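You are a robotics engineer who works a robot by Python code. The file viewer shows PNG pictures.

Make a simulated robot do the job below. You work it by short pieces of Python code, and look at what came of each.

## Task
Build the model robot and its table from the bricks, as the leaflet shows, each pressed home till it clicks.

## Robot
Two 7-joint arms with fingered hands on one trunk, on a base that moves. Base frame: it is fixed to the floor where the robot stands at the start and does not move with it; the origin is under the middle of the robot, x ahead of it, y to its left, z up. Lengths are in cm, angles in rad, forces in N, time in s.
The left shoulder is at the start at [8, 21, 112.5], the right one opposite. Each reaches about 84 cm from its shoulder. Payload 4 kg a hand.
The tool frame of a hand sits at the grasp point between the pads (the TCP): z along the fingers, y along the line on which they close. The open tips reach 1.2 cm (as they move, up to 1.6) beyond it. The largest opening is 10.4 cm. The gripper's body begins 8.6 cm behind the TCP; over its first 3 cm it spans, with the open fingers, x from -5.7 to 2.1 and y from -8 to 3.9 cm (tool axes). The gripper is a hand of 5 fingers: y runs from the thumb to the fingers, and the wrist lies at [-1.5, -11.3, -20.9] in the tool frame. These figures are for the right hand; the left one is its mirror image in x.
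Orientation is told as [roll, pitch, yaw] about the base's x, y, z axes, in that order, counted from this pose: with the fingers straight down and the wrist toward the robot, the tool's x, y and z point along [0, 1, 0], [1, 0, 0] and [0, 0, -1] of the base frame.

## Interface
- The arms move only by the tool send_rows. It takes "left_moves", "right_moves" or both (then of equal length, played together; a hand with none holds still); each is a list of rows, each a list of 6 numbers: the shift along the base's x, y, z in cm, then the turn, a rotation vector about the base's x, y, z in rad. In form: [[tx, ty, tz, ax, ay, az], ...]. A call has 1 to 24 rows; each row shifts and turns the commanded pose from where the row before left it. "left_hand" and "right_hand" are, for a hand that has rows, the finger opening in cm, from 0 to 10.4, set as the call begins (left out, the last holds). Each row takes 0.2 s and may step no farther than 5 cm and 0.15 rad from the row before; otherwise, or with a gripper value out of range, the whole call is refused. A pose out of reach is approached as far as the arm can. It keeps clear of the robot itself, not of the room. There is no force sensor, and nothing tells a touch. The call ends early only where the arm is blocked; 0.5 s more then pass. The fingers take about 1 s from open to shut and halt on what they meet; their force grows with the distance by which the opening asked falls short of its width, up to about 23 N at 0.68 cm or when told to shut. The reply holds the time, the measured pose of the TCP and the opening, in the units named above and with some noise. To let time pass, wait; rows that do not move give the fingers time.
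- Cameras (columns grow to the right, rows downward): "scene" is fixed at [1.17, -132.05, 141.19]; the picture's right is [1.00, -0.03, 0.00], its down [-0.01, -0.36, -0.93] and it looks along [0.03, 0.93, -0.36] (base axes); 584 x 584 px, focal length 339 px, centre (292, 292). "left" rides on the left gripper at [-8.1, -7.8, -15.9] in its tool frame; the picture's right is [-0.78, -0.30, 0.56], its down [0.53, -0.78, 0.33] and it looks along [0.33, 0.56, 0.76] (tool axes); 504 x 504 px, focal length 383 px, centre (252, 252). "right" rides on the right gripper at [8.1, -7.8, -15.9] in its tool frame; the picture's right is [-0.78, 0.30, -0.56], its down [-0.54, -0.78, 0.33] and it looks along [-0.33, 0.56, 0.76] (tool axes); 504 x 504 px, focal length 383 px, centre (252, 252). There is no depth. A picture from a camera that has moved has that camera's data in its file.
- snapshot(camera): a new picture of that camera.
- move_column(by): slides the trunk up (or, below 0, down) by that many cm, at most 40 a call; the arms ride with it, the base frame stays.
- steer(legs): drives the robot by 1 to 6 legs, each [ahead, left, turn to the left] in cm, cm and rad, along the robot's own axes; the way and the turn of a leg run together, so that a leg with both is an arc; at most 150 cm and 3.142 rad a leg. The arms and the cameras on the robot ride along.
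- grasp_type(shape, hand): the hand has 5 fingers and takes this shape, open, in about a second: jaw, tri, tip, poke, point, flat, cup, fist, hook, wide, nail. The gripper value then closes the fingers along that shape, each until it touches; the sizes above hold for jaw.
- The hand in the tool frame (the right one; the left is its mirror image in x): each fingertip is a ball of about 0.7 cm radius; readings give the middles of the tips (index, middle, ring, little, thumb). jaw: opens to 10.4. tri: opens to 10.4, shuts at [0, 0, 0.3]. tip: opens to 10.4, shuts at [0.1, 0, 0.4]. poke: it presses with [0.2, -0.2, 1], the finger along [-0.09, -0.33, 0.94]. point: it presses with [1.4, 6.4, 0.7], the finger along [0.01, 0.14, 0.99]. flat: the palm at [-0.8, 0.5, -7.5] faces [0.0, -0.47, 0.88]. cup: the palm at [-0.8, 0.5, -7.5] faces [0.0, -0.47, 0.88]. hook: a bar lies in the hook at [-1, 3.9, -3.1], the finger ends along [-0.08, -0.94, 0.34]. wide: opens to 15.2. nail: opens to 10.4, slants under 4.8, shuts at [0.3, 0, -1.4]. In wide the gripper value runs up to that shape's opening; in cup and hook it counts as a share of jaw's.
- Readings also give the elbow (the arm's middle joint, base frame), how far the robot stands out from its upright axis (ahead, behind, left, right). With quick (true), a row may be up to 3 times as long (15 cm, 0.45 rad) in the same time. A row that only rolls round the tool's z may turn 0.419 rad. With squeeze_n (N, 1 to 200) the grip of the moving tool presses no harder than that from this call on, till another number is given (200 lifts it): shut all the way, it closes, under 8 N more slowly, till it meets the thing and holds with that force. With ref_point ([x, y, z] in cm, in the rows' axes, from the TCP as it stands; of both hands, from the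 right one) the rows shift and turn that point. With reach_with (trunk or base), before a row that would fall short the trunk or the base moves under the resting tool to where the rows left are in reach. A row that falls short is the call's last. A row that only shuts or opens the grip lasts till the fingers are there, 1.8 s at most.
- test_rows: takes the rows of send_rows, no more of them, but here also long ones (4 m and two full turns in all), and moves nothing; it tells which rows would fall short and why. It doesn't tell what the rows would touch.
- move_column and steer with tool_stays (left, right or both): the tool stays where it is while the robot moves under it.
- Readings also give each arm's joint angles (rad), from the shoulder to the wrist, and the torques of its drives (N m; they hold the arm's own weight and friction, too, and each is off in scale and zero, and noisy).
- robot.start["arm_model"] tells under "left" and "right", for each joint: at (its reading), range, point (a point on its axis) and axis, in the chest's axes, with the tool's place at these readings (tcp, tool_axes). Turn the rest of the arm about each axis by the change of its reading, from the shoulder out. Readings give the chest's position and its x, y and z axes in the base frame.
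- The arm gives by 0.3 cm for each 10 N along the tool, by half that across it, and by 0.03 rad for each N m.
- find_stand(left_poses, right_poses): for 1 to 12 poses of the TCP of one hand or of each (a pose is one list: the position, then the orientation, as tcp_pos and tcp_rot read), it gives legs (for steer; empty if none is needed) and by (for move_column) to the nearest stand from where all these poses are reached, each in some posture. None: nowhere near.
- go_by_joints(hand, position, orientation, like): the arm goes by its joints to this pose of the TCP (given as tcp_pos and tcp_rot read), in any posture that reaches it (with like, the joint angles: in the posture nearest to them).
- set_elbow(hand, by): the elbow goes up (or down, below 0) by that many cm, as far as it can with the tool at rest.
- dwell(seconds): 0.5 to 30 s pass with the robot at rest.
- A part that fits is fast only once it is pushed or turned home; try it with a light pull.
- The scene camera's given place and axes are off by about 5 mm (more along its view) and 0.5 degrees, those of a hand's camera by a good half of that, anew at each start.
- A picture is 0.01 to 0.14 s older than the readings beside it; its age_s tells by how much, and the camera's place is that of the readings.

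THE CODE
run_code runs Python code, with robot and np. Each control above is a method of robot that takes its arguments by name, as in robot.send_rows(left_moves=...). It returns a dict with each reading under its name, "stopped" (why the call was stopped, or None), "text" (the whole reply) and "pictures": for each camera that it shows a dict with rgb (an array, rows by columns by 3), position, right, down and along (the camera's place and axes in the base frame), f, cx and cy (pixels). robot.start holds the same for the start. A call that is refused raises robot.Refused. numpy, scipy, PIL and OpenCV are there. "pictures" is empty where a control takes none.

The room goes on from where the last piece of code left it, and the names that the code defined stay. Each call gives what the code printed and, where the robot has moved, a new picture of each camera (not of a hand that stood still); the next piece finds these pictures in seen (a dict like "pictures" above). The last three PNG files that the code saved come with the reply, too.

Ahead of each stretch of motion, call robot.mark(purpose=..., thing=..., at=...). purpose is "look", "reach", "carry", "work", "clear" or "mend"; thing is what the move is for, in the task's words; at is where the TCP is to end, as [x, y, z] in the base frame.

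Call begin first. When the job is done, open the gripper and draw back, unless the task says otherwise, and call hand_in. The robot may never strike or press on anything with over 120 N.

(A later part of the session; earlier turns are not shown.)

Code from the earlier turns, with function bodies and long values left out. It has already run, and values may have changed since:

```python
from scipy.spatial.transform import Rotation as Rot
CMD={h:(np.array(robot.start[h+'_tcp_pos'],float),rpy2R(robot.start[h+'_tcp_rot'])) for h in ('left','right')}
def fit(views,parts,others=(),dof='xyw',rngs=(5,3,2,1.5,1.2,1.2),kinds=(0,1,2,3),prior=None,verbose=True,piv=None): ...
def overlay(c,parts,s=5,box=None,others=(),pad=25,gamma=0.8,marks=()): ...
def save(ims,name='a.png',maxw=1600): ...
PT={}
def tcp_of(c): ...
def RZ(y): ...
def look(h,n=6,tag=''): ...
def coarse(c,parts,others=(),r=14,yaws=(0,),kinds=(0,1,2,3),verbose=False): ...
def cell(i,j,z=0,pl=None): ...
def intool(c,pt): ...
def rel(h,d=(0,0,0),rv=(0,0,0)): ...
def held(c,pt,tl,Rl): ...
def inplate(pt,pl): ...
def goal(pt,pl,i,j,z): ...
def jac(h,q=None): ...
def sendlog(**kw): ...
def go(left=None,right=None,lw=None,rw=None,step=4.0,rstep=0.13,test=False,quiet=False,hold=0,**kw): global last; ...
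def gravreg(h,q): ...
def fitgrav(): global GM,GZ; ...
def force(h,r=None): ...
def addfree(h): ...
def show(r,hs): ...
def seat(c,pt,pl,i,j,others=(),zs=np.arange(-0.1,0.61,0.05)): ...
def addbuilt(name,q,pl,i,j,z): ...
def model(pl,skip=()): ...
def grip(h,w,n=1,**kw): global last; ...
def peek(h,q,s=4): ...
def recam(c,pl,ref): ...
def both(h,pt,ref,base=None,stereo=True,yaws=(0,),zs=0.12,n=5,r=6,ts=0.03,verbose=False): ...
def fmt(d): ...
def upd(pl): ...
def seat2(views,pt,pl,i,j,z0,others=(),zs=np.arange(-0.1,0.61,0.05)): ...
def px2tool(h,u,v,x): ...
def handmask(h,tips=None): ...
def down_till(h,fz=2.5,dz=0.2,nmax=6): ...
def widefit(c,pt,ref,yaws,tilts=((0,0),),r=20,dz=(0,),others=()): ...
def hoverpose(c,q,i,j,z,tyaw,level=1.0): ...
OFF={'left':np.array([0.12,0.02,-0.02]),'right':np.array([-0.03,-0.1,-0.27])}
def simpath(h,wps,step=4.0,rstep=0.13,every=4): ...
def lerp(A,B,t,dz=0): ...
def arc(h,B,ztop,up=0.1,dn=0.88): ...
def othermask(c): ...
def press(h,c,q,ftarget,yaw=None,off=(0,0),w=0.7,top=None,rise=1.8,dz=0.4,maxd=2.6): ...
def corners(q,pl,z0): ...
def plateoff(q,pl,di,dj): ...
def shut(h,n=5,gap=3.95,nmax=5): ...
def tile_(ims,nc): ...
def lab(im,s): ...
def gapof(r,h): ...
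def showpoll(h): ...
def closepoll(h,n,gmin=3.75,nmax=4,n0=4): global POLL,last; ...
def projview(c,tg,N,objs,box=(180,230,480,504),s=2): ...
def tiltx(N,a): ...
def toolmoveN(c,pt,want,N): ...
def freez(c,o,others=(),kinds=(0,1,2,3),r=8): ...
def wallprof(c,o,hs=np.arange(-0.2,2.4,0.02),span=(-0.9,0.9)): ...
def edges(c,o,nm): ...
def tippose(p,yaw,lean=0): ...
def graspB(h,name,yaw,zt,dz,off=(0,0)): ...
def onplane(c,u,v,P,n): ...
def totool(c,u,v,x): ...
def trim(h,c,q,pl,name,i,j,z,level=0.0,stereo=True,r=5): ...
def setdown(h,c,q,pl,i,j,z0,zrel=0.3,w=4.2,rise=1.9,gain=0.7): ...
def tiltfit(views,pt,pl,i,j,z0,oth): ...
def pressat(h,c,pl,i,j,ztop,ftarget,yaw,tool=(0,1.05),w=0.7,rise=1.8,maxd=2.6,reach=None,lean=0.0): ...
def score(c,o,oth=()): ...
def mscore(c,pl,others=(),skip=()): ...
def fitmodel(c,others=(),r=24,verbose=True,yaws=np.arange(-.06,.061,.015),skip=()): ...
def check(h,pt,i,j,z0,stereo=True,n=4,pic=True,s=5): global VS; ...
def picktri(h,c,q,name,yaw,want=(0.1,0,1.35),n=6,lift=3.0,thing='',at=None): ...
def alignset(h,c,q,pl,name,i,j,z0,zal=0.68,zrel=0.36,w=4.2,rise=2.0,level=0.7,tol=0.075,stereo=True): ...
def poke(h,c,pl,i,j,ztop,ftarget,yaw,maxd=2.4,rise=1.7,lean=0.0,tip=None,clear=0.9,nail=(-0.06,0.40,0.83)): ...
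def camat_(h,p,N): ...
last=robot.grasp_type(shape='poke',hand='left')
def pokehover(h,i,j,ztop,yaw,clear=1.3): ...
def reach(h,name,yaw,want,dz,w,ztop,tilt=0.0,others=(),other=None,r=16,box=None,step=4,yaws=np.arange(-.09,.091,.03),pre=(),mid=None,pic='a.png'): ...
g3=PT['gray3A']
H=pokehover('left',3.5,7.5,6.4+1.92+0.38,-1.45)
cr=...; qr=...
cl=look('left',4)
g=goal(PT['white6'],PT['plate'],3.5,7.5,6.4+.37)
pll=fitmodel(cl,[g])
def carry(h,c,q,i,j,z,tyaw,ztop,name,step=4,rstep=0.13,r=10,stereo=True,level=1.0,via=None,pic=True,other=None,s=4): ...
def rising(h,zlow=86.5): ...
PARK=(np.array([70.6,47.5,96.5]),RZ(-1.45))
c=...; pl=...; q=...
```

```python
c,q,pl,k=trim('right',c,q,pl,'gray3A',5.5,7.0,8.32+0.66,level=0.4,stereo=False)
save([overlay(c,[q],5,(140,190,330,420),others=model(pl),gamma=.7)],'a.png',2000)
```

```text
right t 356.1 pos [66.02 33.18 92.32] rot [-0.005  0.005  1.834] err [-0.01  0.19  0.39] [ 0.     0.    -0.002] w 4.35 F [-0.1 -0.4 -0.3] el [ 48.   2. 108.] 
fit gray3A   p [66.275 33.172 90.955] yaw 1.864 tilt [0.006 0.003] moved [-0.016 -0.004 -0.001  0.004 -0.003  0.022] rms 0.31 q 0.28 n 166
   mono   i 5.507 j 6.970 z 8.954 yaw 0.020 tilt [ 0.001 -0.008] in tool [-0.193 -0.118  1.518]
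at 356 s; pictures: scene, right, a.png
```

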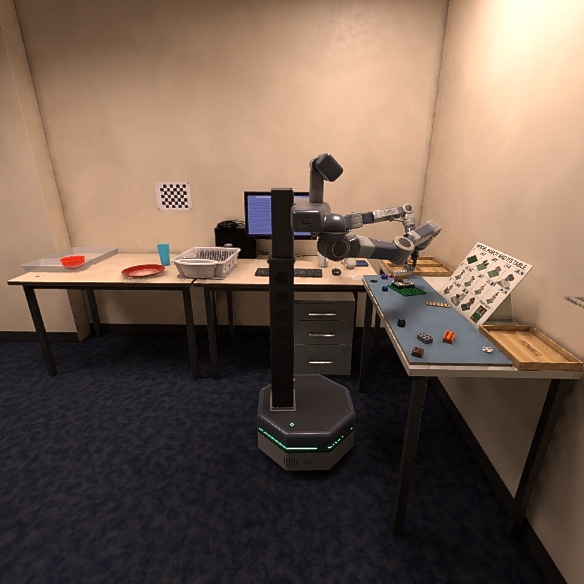

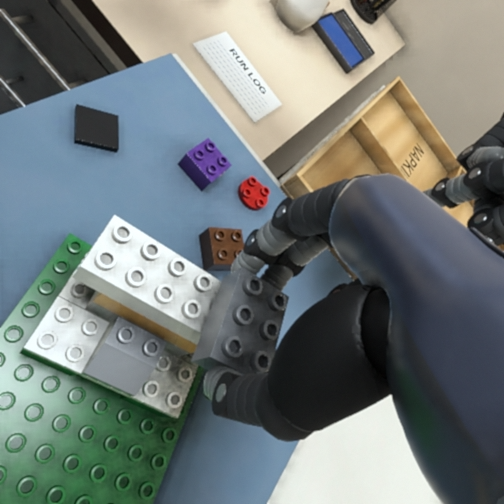

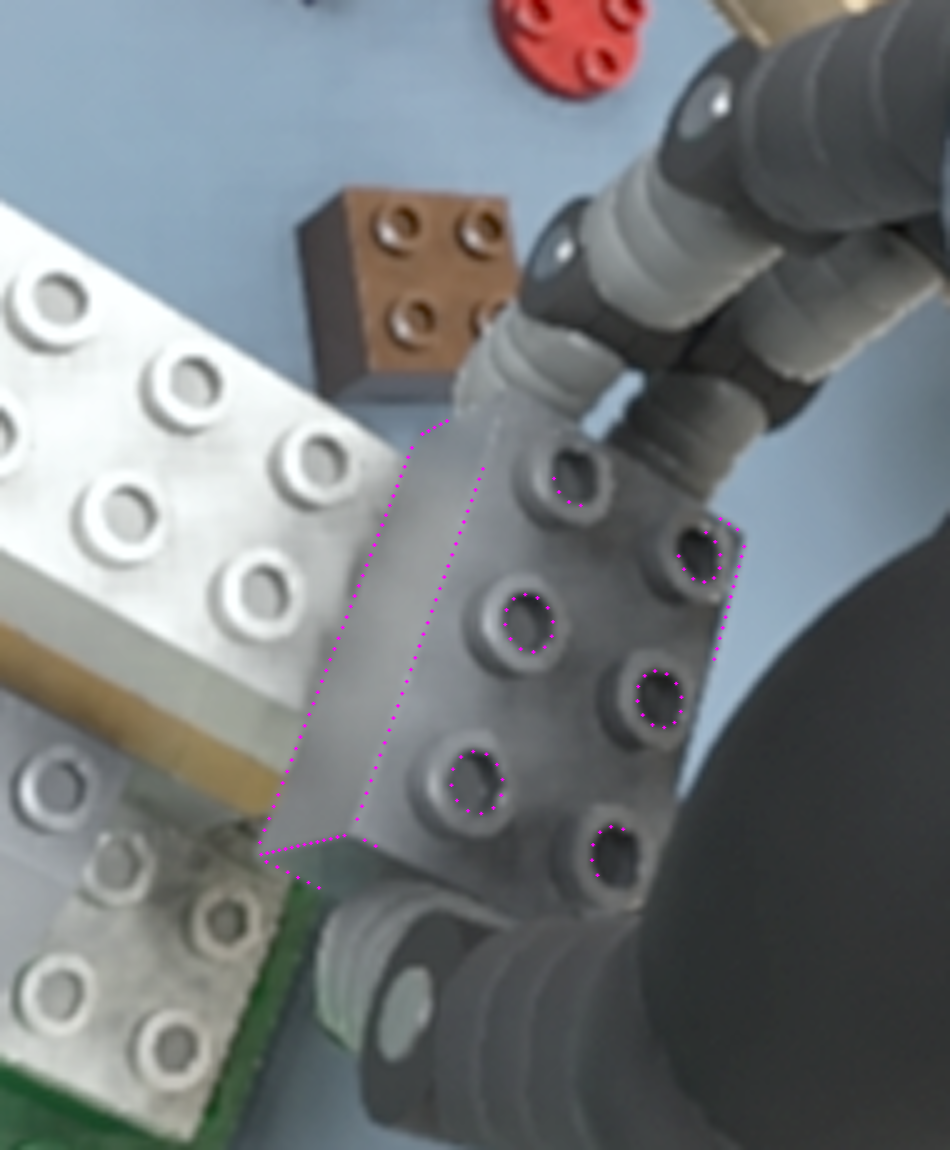

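```python
robot.mark(purpose='work',thing='first gray 2x3 brick',at=[float(v) for v in CMD['right'][0]-[0,0,0.7]])
ref=intool(c,q);PT['gray3A'].R=q.R.copy()
go(right=[rel('right',pl.R@np.array([0.04,0,0])+[0,0,-0.25],(0,0,-0.012)),rel('right',pl.R@np.array([0.04,0,0])+[0,0,-0.7],(0,0,-0.012))],step=0.3);d=0.7
while force('right')[2]<9 and d<1.3:
    go(right=[rel('right',(0,0,-0.2))]);d+=0.2;print(np.array(last['right_fingertips'])[[0,1,4]].tolist())
c=look('right',2);pl=fitmodel(c,[q]);q=held(c,PT['gray3A'],*ref);coarse(c,q,model(pl),6,(0,));fit(c,q,model(pl),dof='xyzuvw',prior={'z':.3,'u':.06,'v':.06},rngs=(2,1.5,1.2));print(fmt(inplate(q,pl)),intool(c,q)[0])
q1=tiltfit([c],PT['gray3A'],pl,5.5,7,8.32,model(pl))
save([overlay(c,[q1],5,(140,190,330,420),others=model(pl),gamma=.7)],'a.png',2000)
```

```text
right t 356.9 pos [66.03 33.26 91.86] rot [-0.015  0.008  1.822] err [0.01 0.23 0.63] [-0.    -0.01  -0.002] w 4.38 F [ 0.1 -1.2  5.6] el [ 49.   2. 108.] 
right t 357.3 pos [65.97 33.27 91.5 ] rot [-0.015  0.006  1.823] err [-0.05  0.24  0.47] [ 0.002 -0.01  -0.001] w 4.33 F [ 0.1 -0.6  6.8] el [ 49.   2. 108.] 
[[0.77, 2.76, 0.36], [-0.85, 2.74, 0.29], [-0.01, -3.03, 0.32]]
right t 357.7 pos [65.91 33.34 91.44] rot [-0.015  0.006  1.823] err [-0.11  0.31  0.61] [ 0.002 -0.01  -0.001] w 4.33 F [-0.5 -1.5  7. ] el [ 49.   2. 108.] 
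[[0.77, 2.76, 0.36], [-0.85, 2.74, 0.29], [-0.11, -3.04, 0.33]]
right t 358.2 pos [66.   33.18 91.29] rot [-0.016  0.006  1.823] err [-0.02  0.15  0.66] [ 0.002 -0.011 -0.001] w 4.33 F [ 0.4 -1.2  8.4] el [ 49.   1. 108.] 
[[0.77, 2.76, 0.36], [-0.85, 2.74, 0.29], [-0.11, -3.04, 0.33]]
right t 358.7 pos [65.91 33.29 91.14] rot [-0.016  0.006  1.823] err [-0.11  0.26  0.71] [ 0.002 -0.011 -0.001] w 4.33 F [ 1.1 -0.4  8. ] el [ 49.   1. 108.] 
[[0.77, 2.76, 0.36], [-0.85, 2.74, 0.29], [-0.11, -3.04, 0.33]]
   base(right) [64.33 28.37 81.34] yaw 1.848 score 0.37
fit gray3A   p [66.462 33.246 89.819] yaw 1.842 tilt [-0.011 -0.006] moved [-0.013 -0.004 -0.004  0.005 -0.006 -0.012] rms 0.34 q 0.20 n 129
i 5.628 j 7.068 z 7.871 yaw -0.006 tilt [-0.002  0.011] [-0.369 -0.072  1.525]
fit gray3A   p [66.343 33.09  90.397] yaw 1.846 tilt [-0.071 -0.073] moved [-0.005  0.009 -0.114 -0.001 -0.028 -0.006] rms 0.27 q 0.33 n 147
    i 5.530 j 6.995 z 8.449 yaw -0.007 tilt [-0.051  0.086] 
    corners {'i6.5 j5.5': 0.14, 'i4.5 j5.5': -0.13, 'i6.5 j8.5': 0.39, 'i4.5 j8.5': 0.11}
at 359 s; pictures: scene, right, a.png
```

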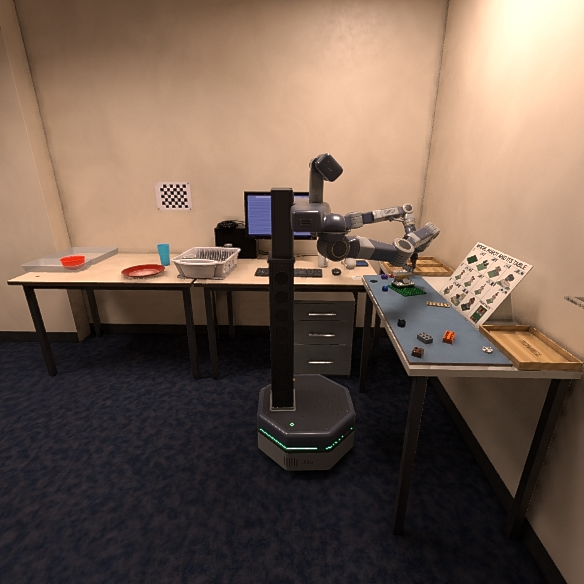

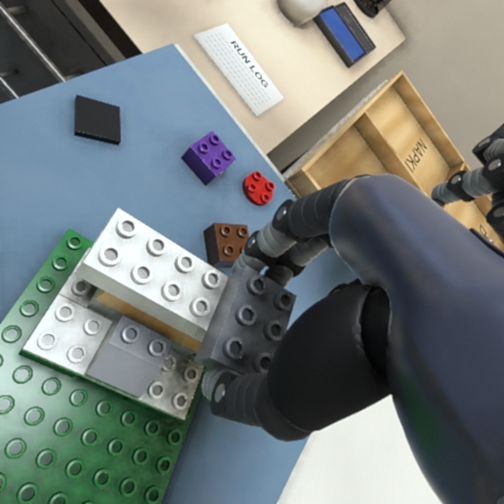

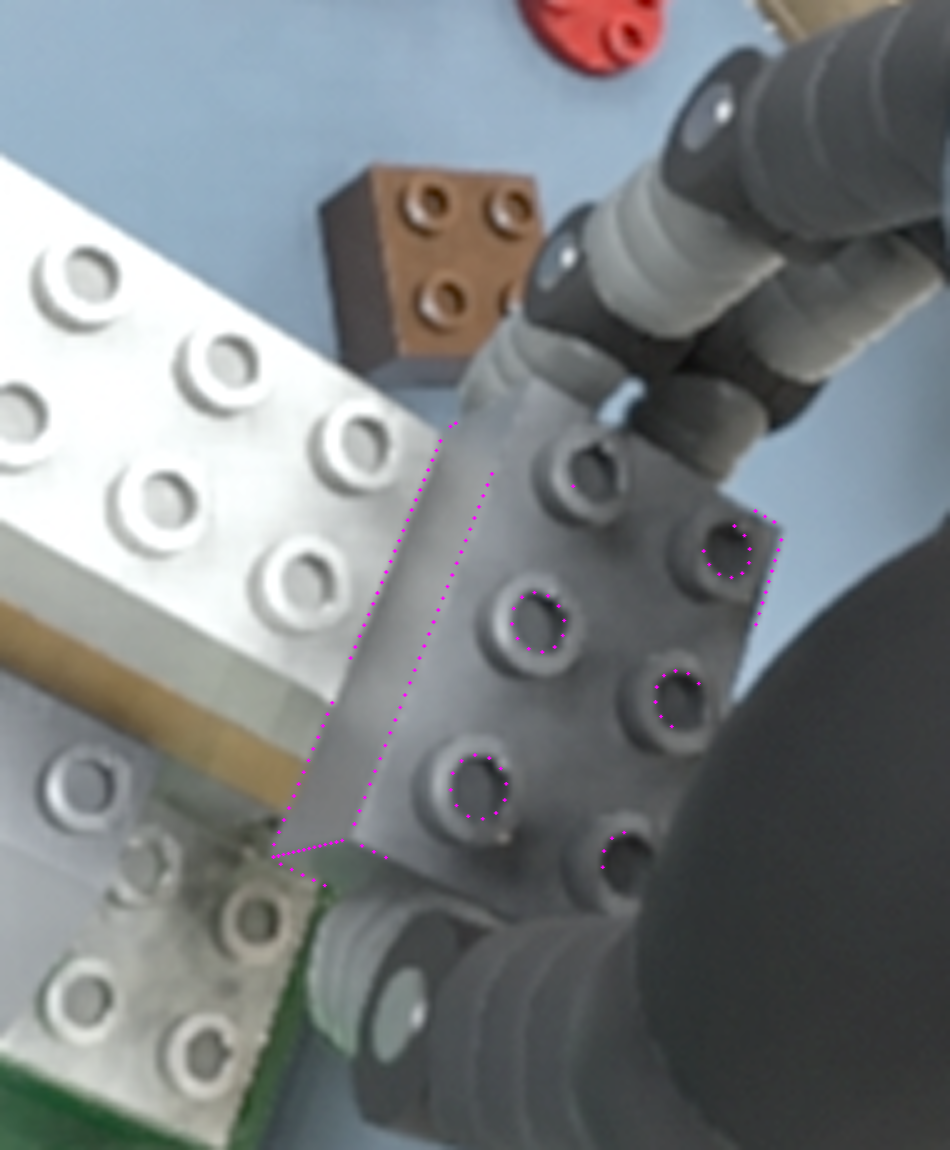

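```python
robot.mark(purpose='clear',thing='first gray 2x3 brick',at=[float(v) for v in CMD['right'][0]+[0,0,3.4]])
go(right=[rel('right',(0,0,0.3))],rw=5.8,hold=1)
go(right=[rel('right',(0,0,3.4))],step=1.2)
c,q,pl,z=check('right',PT['gray3A'],5.5,7.0,8.32)
o=PT['gray3B']
for yg in (-1.24,1.9):
    A_=(o.p+[0,0,1.4],RZ(yg));mid=((CMD['right'][0]+A_[0])/2+[0,0,2],RZ((1.8+yg)/2))
    go(right=[mid,(A_[0]+[0,0,4],A_[1]),A_],test=True,step=5,rstep=0.149)
```

```text
right t 359.6 pos [66.   33.1  91.07] rot [-0.012  0.011  1.823] err [-0.02  0.07  0.34] [-0.004 -0.008 -0.001] w 5.41 F [-0.1 -0.  -0.1] el [ 49.   1. 108.] 
right t 360.5 pos [66.05 33.31 94.41] rot [-0.012  0.011  1.821] err [0.03 0.28 0.28] [-0.004 -0.008 -0.003] w 5.88 F [ 0.2  0.  -0.5] el [ 49.   2. 110.] 
   base(left) [64.19 28.4  81.17] yaw 1.845 score 0.51
   base(right) [64.31 28.33 81.39] yaw 1.848 score 0.38
fit gray3A   p [66.316 33.079 90.423] yaw 1.847 tilt [-0.06  -0.069] moved [ 0.017 -0.017 -0.009  0.024 -0.009 -0.002] rms 0.24 q 0.38 n 303
    i 5.525 j 7.012 z 8.434 yaw -0.005 tilt [-0.051  0.075] 
    corners {'i6.5 j5.5': 0.11, 'i4.5 j5.5': -0.13, 'i6.5 j8.5': 0.36, 'i4.5 j8.5': 0.12}
23 every row is in reach
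right fingertips at the last pose, as now bent (base frame): [[54.2, -27.7, 82.5], [52.6, -28.3, 82.6], [49.7, -24.7, 88.4], [48.5, -25.0, 89.1], [51.1, -21.1, 82.6]]
13 every row is in reach
right fingertips at the last pose, as now bent (base frame): [[50.3, -21.4, 82.5], [51.9, -20.8, 82.6], [54.8, -24.4, 88.5], [55.9, -24.1, 89.2], [53.4, -28.0, 82.7]]
at 361 s; pictures: scene, right, a.png
```

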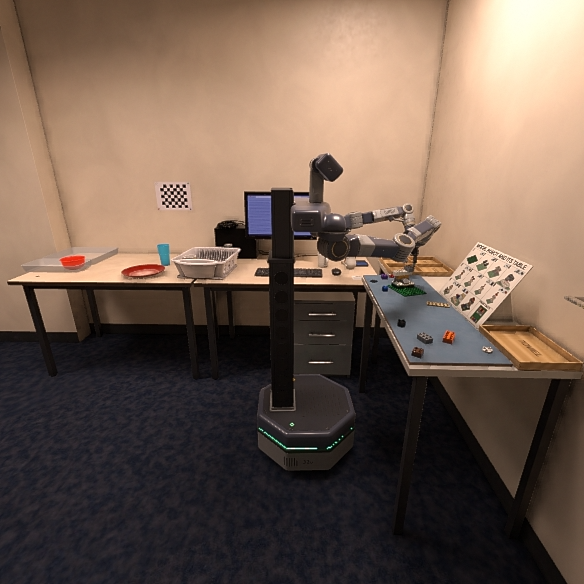

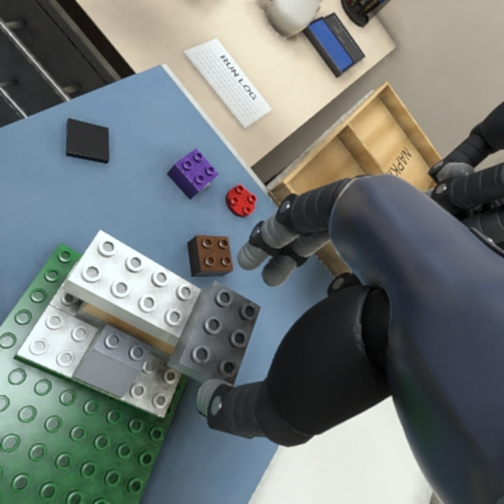

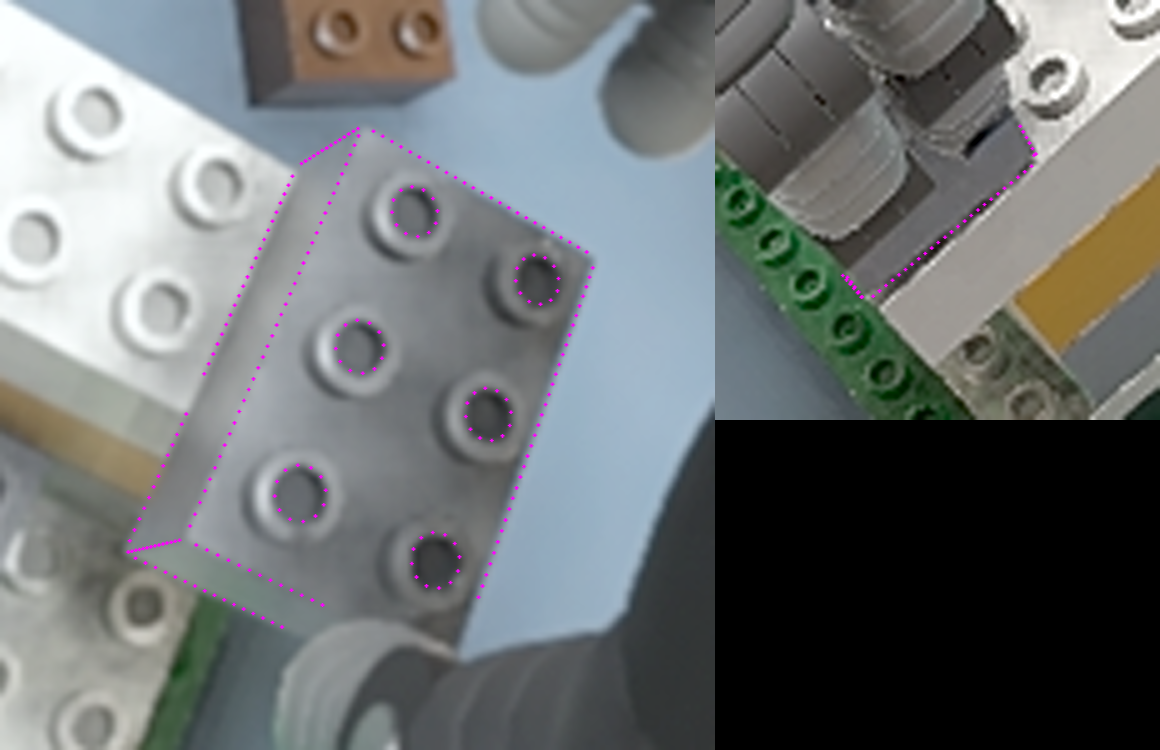

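```python
g3=PT['gray3B']
robot.mark(purpose='reach',thing='second gray 2x3 brick; left finger to the first',at=[float(v) for v in g3.p+[0,0,1.35]])
H=pokehover('left',5.48,7.48,8.32+1.92+0.17,-1.45)
cr,qr=reach('right','gray3B',1.9,(0,0,1.35),2.7,5.7,90.5,pre=[rel('right',(0,-1,0.4))],other=[CMD['left'],CMD['left'],(H[0]+[1.0,2.5,1.2],H[1]),H],pic='b.png')
def leftpress(name,i,j,z0,pi,pj,ztop,f,thing,yaw=-1.45,stereo=False,**kw):
    cl=look('left',3);g=goal(PT[name],PT['plate'],i,j,z0+.25);pll=fitmodel(cl,[g]);upd(pll)
    robot.mark(purpose='work',thing=thing,at=[float(v) for v in cell(pi,pj,ztop+0.9)])
    poke('left',cl,pll,pi,pj,ztop,f,yaw,clear=0.8,**kw)
    return check('left',PT[name],i,j,z0,stereo=stereo,s=6)
c,q,pl,z=leftpress('gray3A',5.5,7.0,8.32,5.48,7.5,8.32+1.92+0.17,18,'first gray 2x3 brick')
```

```text
left t 365.4 pos [66.29 34.47 94.62] rot [-0.004  0.    -1.447] err [ 0.02  0.23 -0.1 ] [-0.     0.004  0.003] w 0.01 F [ 0.5 -0.2  0.5] el [ 39.  59. 110.] 
right t 365.4 pos [ 52.12 -24.84  85.21] rot [-0.005  0.001  1.898] err [-0.34  0.29  0.13] [ 0.001 -0.005 -0.002] w 5.83 F [-0.  -0.5  1.1] el [ 27. -35. 105.] 
fit gray3B   p [ 52.453 -24.962  81.301] yaw -1.245 tilt [0. 0.] moved [-0.023  0.028 -0.032] rms 0.32 q 0.24 n 260
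   in tool [-0.182 -0.261  4.1  ]
   base(left) [64.33 28.58 81.26] yaw 1.846 score 0.53
   tip [-0.2, -0.03, 0.32]
    (0.55, 93.23, [0.3, -0.5, 6.5], [-0.36, -0.23, 0.17])
    (1.2, 93.09, [4.2, -1.4, 16.2], [-0.26, -0.27, 0.25])
    (1.4, 93.09, [4.6, 0.1, 21.0], [-0.35, -0.27, 0.06])
left t 370.1 pos [66.03 34.11 94.74] rot [ 0.001 -0.001 -1.454] err [-0.09  0.05 -0.04] [-0.     0.001 -0.   ] w 0.01 F [ 0.2 -0.4 -0.4] el [ 39.  58. 110.] 
   base(left) [64.21 28.1  81.28] yaw 1.841 score 0.53
fit gray3A   p [66.253 32.738 90.197] yaw 1.840 tilt [-0.011 -0.001] moved [-0.001 -0.014 -0.022 -0.004 -0.012 -0.001] rms 0.27 q 0.43 n 183
    i 5.509 j 6.984 z 8.299 yaw -0.001 tilt [0.007 0.01 ] 
    corners {'i6.5 j5.5': 0.01, 'i4.5 j5.5': -0.02, 'i6.5 j8.5': -0.02, 'i4.5 j8.5': -0.05}
at 370 s; pictures: scene, right, left, b.png, a.png
```

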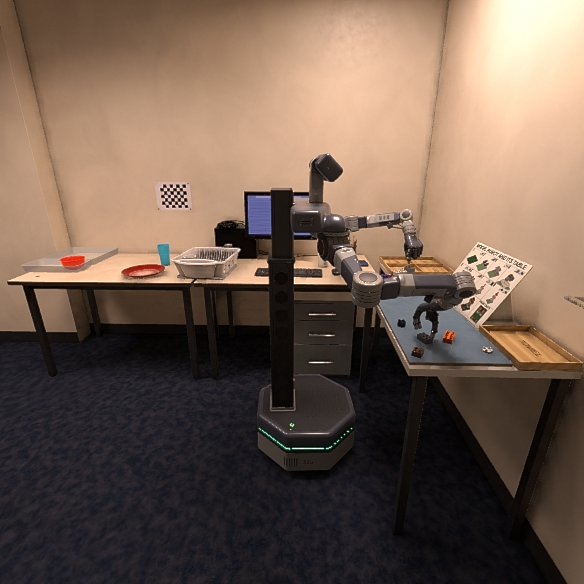

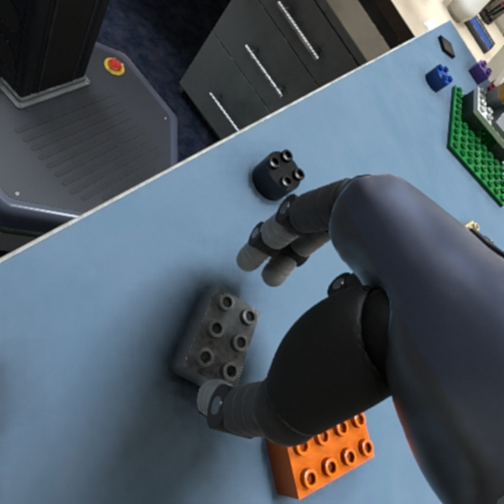

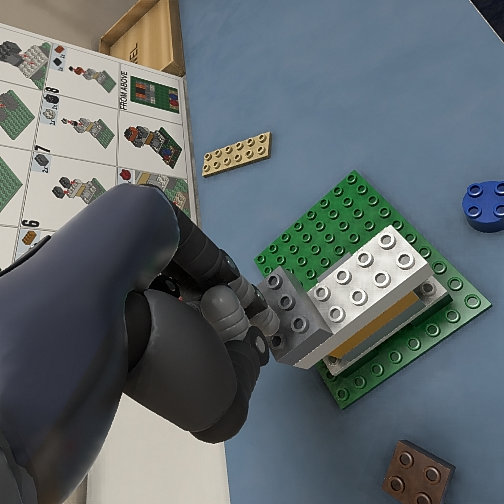

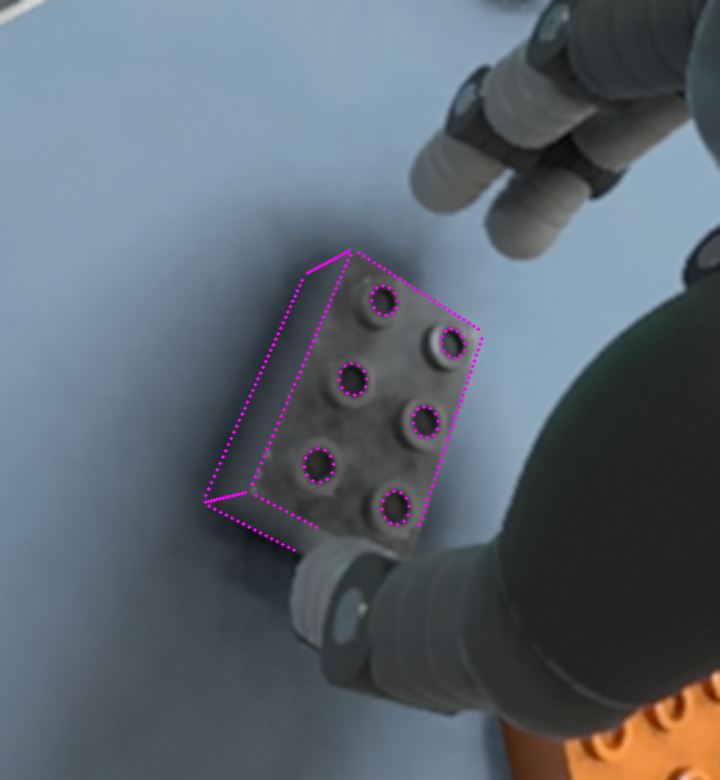

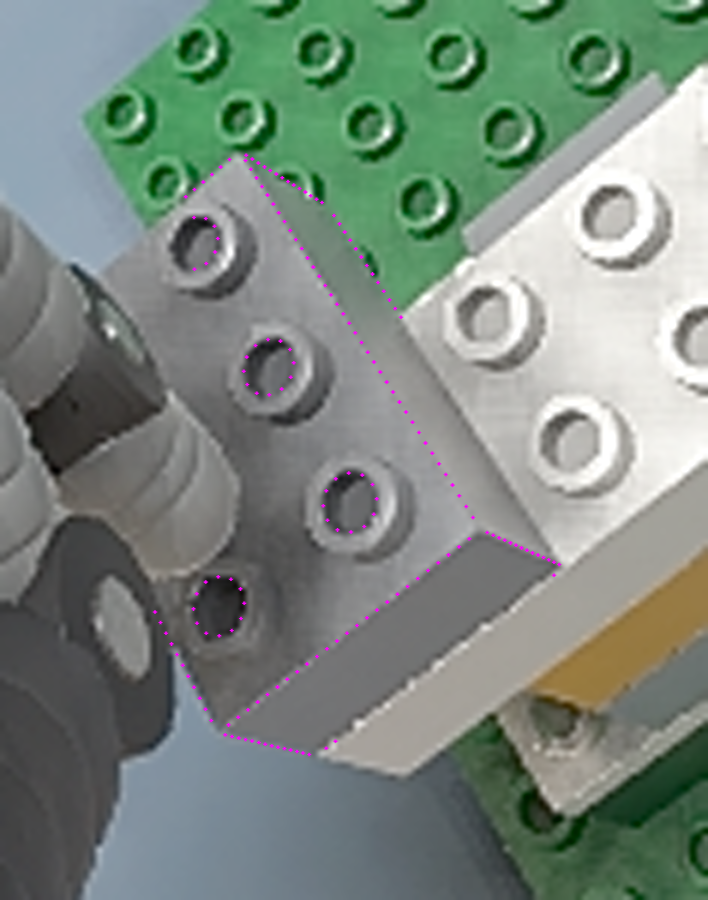

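```python
addbuilt('gray3A',q,pl,5.5,7.0,8.32)
PARK=(np.array([72.0,44.0,96.5]),RZ(-1.5))
robot.mark(purpose='reach',thing='second gray 2x3 brick',at=[float(v) for v in qr.p+[0,0,1.35]])
c,q=picktri('right',cr,qr,'gray3B',qr.yaw+np.pi,want=(0.08,0,1.35),thing='second gray 2x3 brick',at=cell(1.5,7,8.32+1.4))
if q is not None and intool(c,q)[0][2]<2.4 and score(c,q)>0.2:
    c,q,pl,k=carry('right',c,q,1.5,7.0,8.32+1.15,1.82,94.0,'gray3B',via=rising('right'),other=[lerp(CMD['left'],PARK,0.5,0.7),PARK,PARK,PARK,PARK,PARK,PARK,PARK])
```

```text
right t 371.5 pos [ 52.86 -24.93  82.46] rot [ 0.005 -0.001  1.898] err [0.03 0.36 0.13] [ 0.    -0.002 -0.003] w 5.83 F [-0.3  0.3  0.7] el [ 28. -35. 104.] 
right t 372.6 pos [ 52.85 -24.93  82.47] rot [ 0.005 -0.001  1.898] err [0.02 0.36 0.14] [ 0.    -0.002 -0.003] w 4.3 F [-0.4  0.5 -0.8] el [ 28. -35. 104.] 
   tips [[0.89, 2.84, 0.42], [-0.84, 2.8, 0.44], [-0.02, -3.08, 0.37]]
right t 373.7 pos [ 52.78 -24.98  85.44] rot [ 0.005 -0.001  1.898] err [-0.05  0.31  0.11] [ 0.    -0.002 -0.003] w 4.28 F [-0.3  0.6 -1.2] el [ 28. -35. 106.] 
   tips [[0.89, 2.84, 0.42], [-0.84, 2.8, 0.44], [-0.02, -3.08, 0.37]]
  score 0.44 in tool [ 0.239 -0.179  1.403] yaw -1.260 tilt [0.03  0.002] z 84.14
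  score 0.20 in tool [-0.339  0.082  3.909] yaw -1.258 tilt [-0.133 -0.062] z 81.64
left t 378.4 pos [72.04 44.21 96.44] rot [-0.005 -0.006 -1.497] err [ 0.04  0.21 -0.06] [-0.006  0.005  0.003] w 0.01 F [0.1 0.3 0.9] el [ 43.  56. 113.] 
right t 378.4 pos [60.27 31.33 92.61] rot [-0.029  0.007  1.858] err [-0.06  0.3   0.17] [-0.001 -0.003  0.002] w 4.16 F [ 0.4 -0.2 -0. ] el [ 50.  -6. 111.] 
   tips [[0.76, 2.85, 0.37], [-0.85, 2.72, 0.34], [0.11, -3.1, 0.24]]
fit gray3B   p [60.191 31.071 91.385] yaw -1.324 tilt [-0.037 -0.004] moved [ 0.014  0.025  0.017  0.005 -0.034 -0.024] rms 0.25 q 0.40 n 196
   mono   i 1.593 j 6.992 z 9.542 yaw -0.024 tilt [0.007 0.036] in tool [ 0.254 -0.225  1.385]
fit gray3B   p [60.182 31.05  91.433] yaw -1.321 tilt [-0.044 -0.001] moved [-0.022 -0.016  0.047 -0.003 -0.007  0.003] rms 0.24 q 0.40 n 285
   stereo i 1.584 j 6.981 z 9.589 yaw -0.021 tilt [0.011 0.042] in tool [ 0.268 -0.243  1.337]
at 378 s; pictures: scene, right, left, b.png, a.png
```

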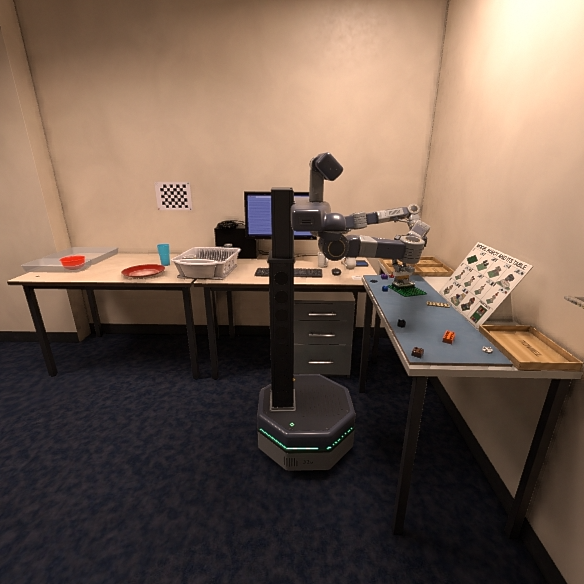

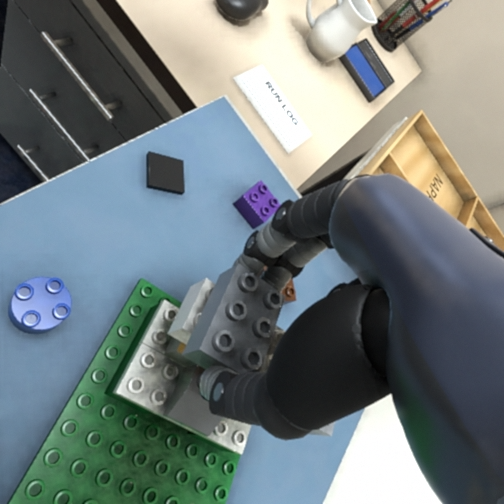

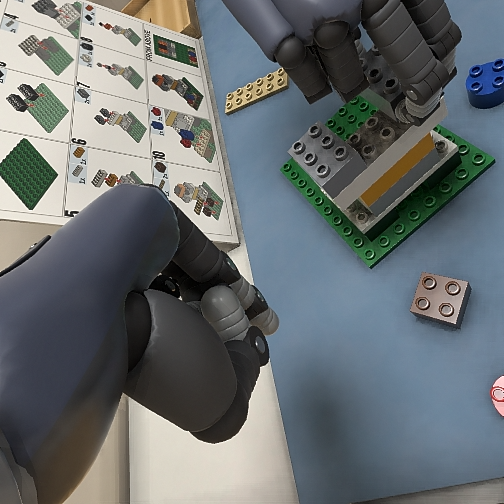

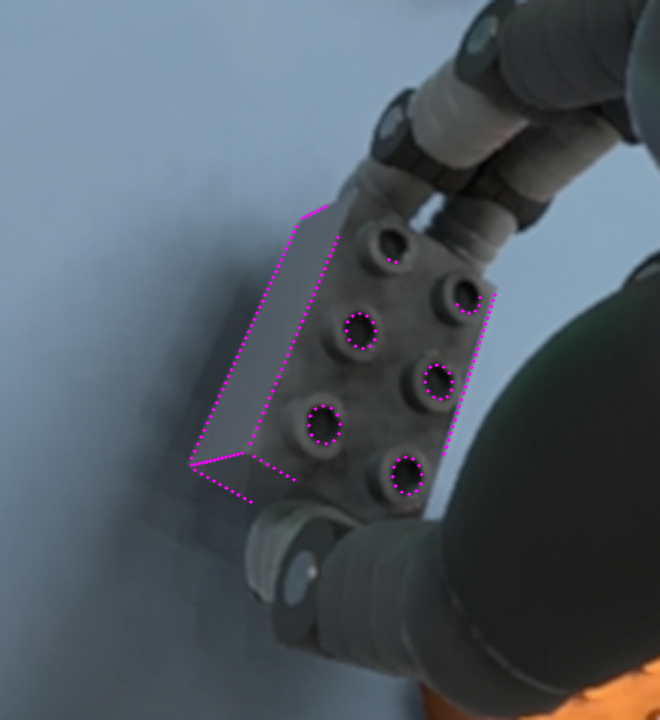

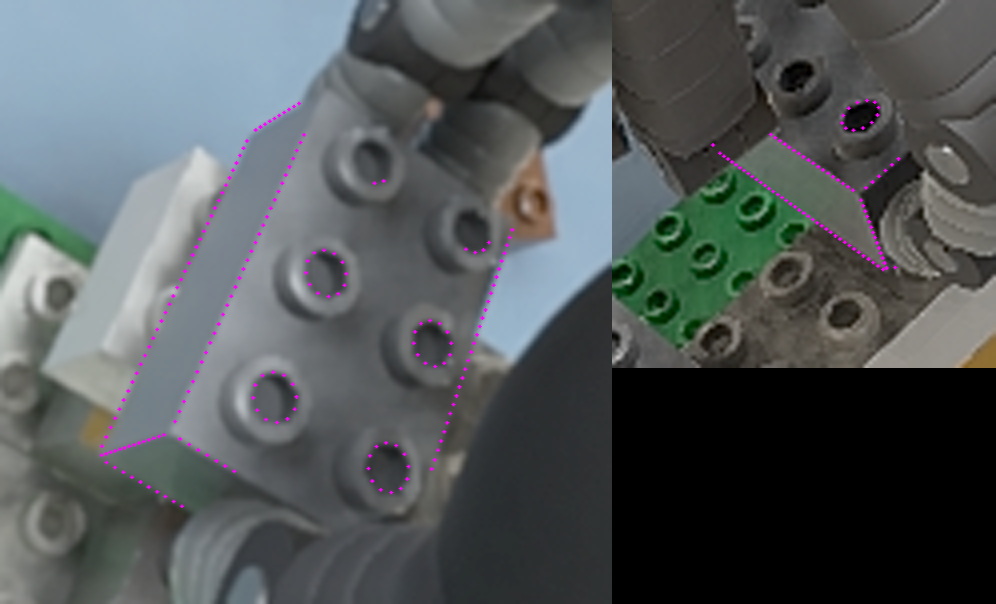

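```python
def align(c,pt,pl,i,j,z,level=0.0,gy=0.7):
    h=c['h'];g=goal(pt,pl,i,j,z);rv=Rot.from_matrix(g.R@pt.R.T).as_rotvec()*[level,level,gy];D=Rot.from_rotvec(rv).as_matrix()
    p,M=tcp_of(c);pn=g.p+D@(p-pt.p)
    return (CMD[h][0]+pn-p,D@CMD[h][1])
def alignpush(h,c,q,pl,name,i,j,z0,thing,zal=0.68,fpush=5.5,w=4.2,rise=3.0,level=0.8,tol=0.06,stereo=True,dmax=0.55):
    c,q,pl,k=trim(h,c,q,pl,name,i,j,z0+zal,level=level,stereo=stereo);d=inplate(q,pl)
    if max(abs(d['i']-i),abs(d['j']-j))>tol or abs(d['yaw'])>0.03:
        c,q,pl,k=trim(h,c,q,pl,name,i+0.25*(d['i']-i),j+0.25*(d['j']-j),max(z0+0.55,d['z']-0.15),stereo=stereo);d=inplate(q,pl)
    if max(abs(d['i']-i),abs(d['j']-j))>tol+0.03: print('not aligned');return c,q,pl,None
    PT[name].R=q.R.copy();W=align(c,q,pl,d['i']+.7*(i-d['i']),d['j']+.7*(j-d['j']),z0+0.4,gy=0.5)
    robot.mark(purpose='work',thing=thing,at=[float(v) for v in W[0]-[0,0,0.4]])
    go(**{h:[W,(W[0]-[0,0,0.45],W[1])]},step=0.45);dd=0.05
    while force(h)[2]<fpush and dd<dmax: go(**{h:[rel(h,(0,0,-0.2))]});dd+=0.2
    robot.mark(purpose='clear',thing=thing,at=[float(v) for v in CMD[h][0]+[0,0,rise]])
    go(**{h:[rel(h,(0,0,0.2))]},**{'lw' if h=='left' else 'rw':w},hold=1);go(**{h:[rel(h,(0,0,rise))]},step=1.2)
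    return check(h,PT[name],i,j,z0,stereo=stereo)
c,q,pl,z=alignpush('right',c,q,pl,'gray3B',1.5,7.0,8.32,'second gray 2x3 brick',fpush=6.5,w=5.8,rise=3.2)
```

```text
right t 379.3 pos [60.1  31.29 92.22] rot [ 0.003 -0.002  1.867] err [-0.13  0.26  0.38] [-0.001 -0.004 -0.004] w 4.14 F [-0.1 -0.4  0.2] el [ 50.  -5. 110.] 
fit gray3B   p [59.955 30.999 90.842] yaw -1.292 tilt [-0.016 -0.002] moved [ 0.007  0.071 -0.005  0.002 -0.005  0.019] rms 0.22 q 0.45 n 187
   mono   i 1.441 j 7.028 z 9.045 yaw 0.008 tilt [0.001 0.016] in tool [ 0.195 -0.264  1.342]
fit gray3B   p [59.957 31.009 90.828] yaw -1.290 tilt [-0.016 -0.002] moved [ 0.001  0.01  -0.014  0.    -0.     0.002] rms 0.23 q 0.42 n 274
   stereo i 1.444 j 7.034 z 9.031 yaw 0.010 tilt [0.001 0.016] in tool [ 0.19  -0.255  1.356]
right t 380.2 pos [60.19 31.07 91.49] rot [ 0.001 -0.004  1.866] err [-0.11  0.06  0.41] [ 0.002 -0.006  0.   ] w 4.13 F [-0.1 -1.7  6.7] el [ 50.  -5. 110.] 
right t 381.0 pos [60.12 31.21 91.38] rot [ 0.003 -0.001  1.867] err [-0.18  0.2   0.1 ] [-0.002 -0.005  0.001] w 5.13 F [ 0.  -0.2  0.5] el [ 50.  -5. 110.] 
right t 382.1 pos [60.17 31.27 94.68] rot [ 0.003 -0.001  1.867] err [-0.13  0.26  0.2 ] [-0.002 -0.005  0.001] w 5.91 F [0.3 0.3 0. ] el [ 50.  -5. 112.] 
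   base(left) [64.32 28.01 81.12] yaw 1.844 score 0.48
   base(right) [64.21 27.71 81.18] yaw 1.847 score 0.33
fit gray3B   p [60.038 30.696 90.396] yaw -1.294 tilt [ 0.014 -0.017] moved [ 0.006  0.032 -0.062 -0.012  0.006  0.001] rms 0.23 q 0.43 n 466
    i 1.498 j 7.007 z 8.618 yaw 0.001 tilt [-0.02  -0.009] 
    corners {'i0.5 j8.5': 0.36, 'i2.5 j8.5': 0.33, 'i0.5 j5.5': 0.26, 'i2.5 j5.5': 0.23}
at 382 s; pictures: scene, right, a.png
```

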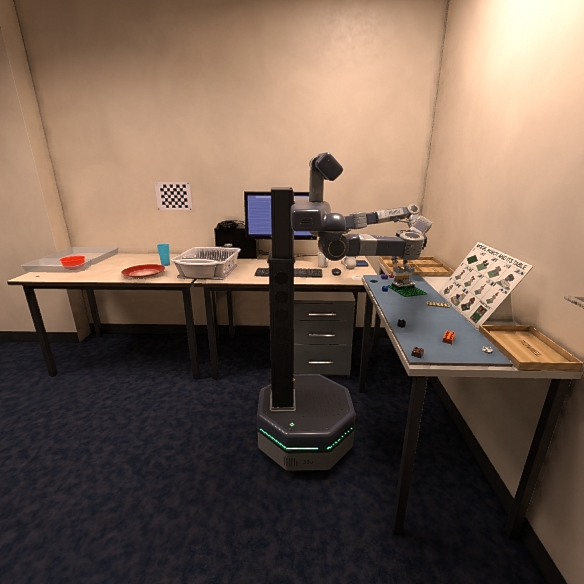

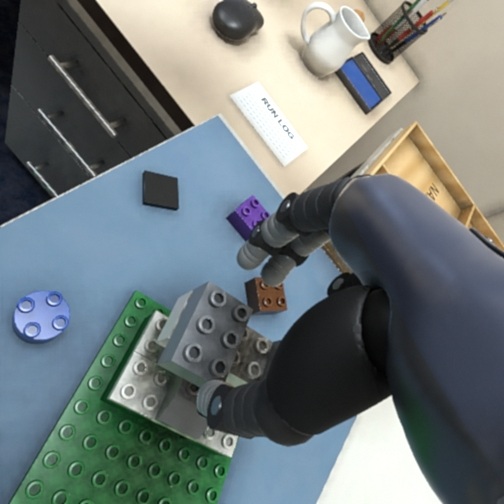

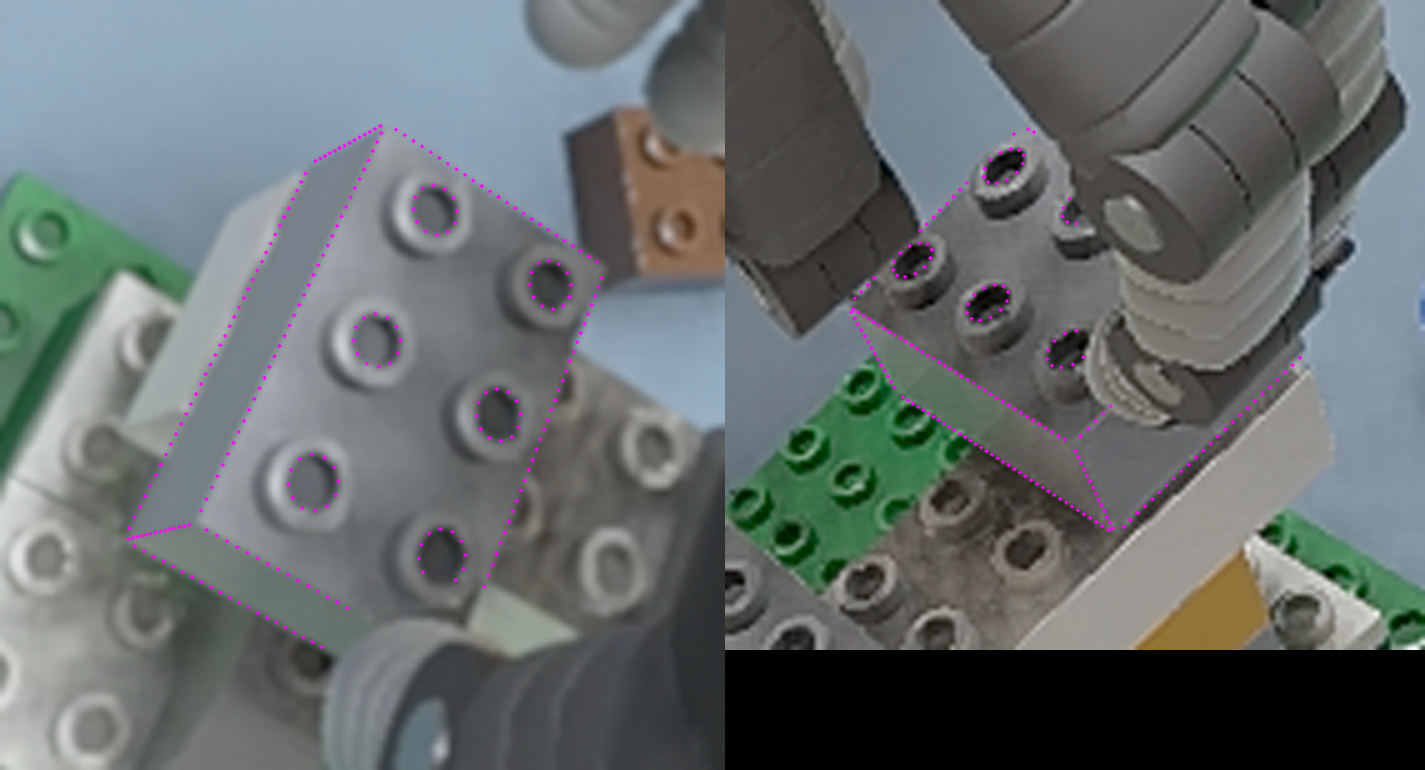

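```python
o=PT['bround'];A_=(o.p+[0,0,1.4],RZ(1.42));mid=((CMD['right'][0]+A_[0])/2+[0,0,2],RZ(1.6))
go(right=[mid,(A_[0]+[0,0,4],A_[1]),A_],test=True,step=5,rstep=0.149)
robot.mark(purpose='reach',thing='black round brick; left finger to the second gray 2x3 brick',at=[float(v) for v in o.p+[0,0,1.35]])
H=pokehover('left',1.5,7.5,8.32+1.92+0.3,-1.45)
cr,qr=reach('right','bround',1.42,(0,0,1.35),2.7,4.1,90.5,pre=[rel('right',(0,-0.5,0.8))],other=[CMD['left'],CMD['left'],(H[0]+[2.0,2.5,1.3],H[1]),H],pic='b.png',yaws=np.arange(-.15,.151,.05))
c,q,pl,z=leftpress('gray3B',1.5,7.0,8.32,1.52,7.5,8.32+1.92+0.3,18,'second gray 2x3 brick')
```

```text
11 every row is in reach
right fingertips at the last pose, as now bent (base frame): [[47.4, -8.4, 82.5], [49.1, -8.6, 82.5], [50.1, -13.1, 88.5], [51.3, -13.4, 89.1], [47.2, -15.7, 82.6]]
left t 386.5 pos [59.98 32.2  94.82] rot [-0.003  0.001 -1.453] err [-0.06  0.28 -0.03] [ 0.001  0.003 -0.003] w 0.01 F [0.1 0.3 1.2] el [ 36.  61. 110.] 
right t 386.5 pos [ 48.04 -12.25  85.18] rot [-0.004  0.004  1.426] err [0.01 0.31 0.1 ] [-0.005 -0.003  0.006] w 4.05 F [-0.5 -0.5  0.8] el [ 20. -35. 103.] 
fit bround   p [ 48.07  -12.508  81.301] yaw -1.533 tilt [0. 0.] moved [-0.018 -0.029 12.752] rms 0.39 q 0.22 n 144
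   in tool [ 0.073 -0.194  4.001]
   base(left) [64.17 28.05 81.22] yaw 1.844 score 0.43
   tip [-0.19, 0.05, 0.27]
    (0.55, 93.25, [-1.3, -1.5, 9.1], [-0.28, -0.17, 0.12])
    (1.07, 93.0, [-1.4, -2.0, 16.9], [-0.28, -0.17, 0.12])
    (1.27, 93.11, [-0.6, -1.3, 20.3], [-0.28, -0.17, 0.12])
left t 391.2 pos [59.91 31.91 94.66] rot [ 0.001 -0.004 -1.444] err [-0.06 -0.02 -0.06] [-0.003  0.005  0.004] w 0.01 F [ 0.6 -0.5 -0.6] el [ 36.  61. 110.] 
   base(left) [64.26 27.66 81.21] yaw 1.854 score 0.44
fit gray3B   p [60.114 30.539 90.125] yaw -1.288 tilt [-0.015 -0.003] moved [-0.006 -0.022 -0.026 -0.002 -0.017  0.   ] rms 0.23 q 0.45 n 228
    i 1.511 j 6.980 z 8.295 yaw 0.000 tilt [0.007 0.016] 
    corners {'i0.5 j8.5': -0.07, 'i2.5 j8.5': -0.02, 'i0.5 j5.5': -0.03, 'i2.5 j5.5': 0.02}
at 391 s; pictures: scene, right, left, b.png, a.png
```

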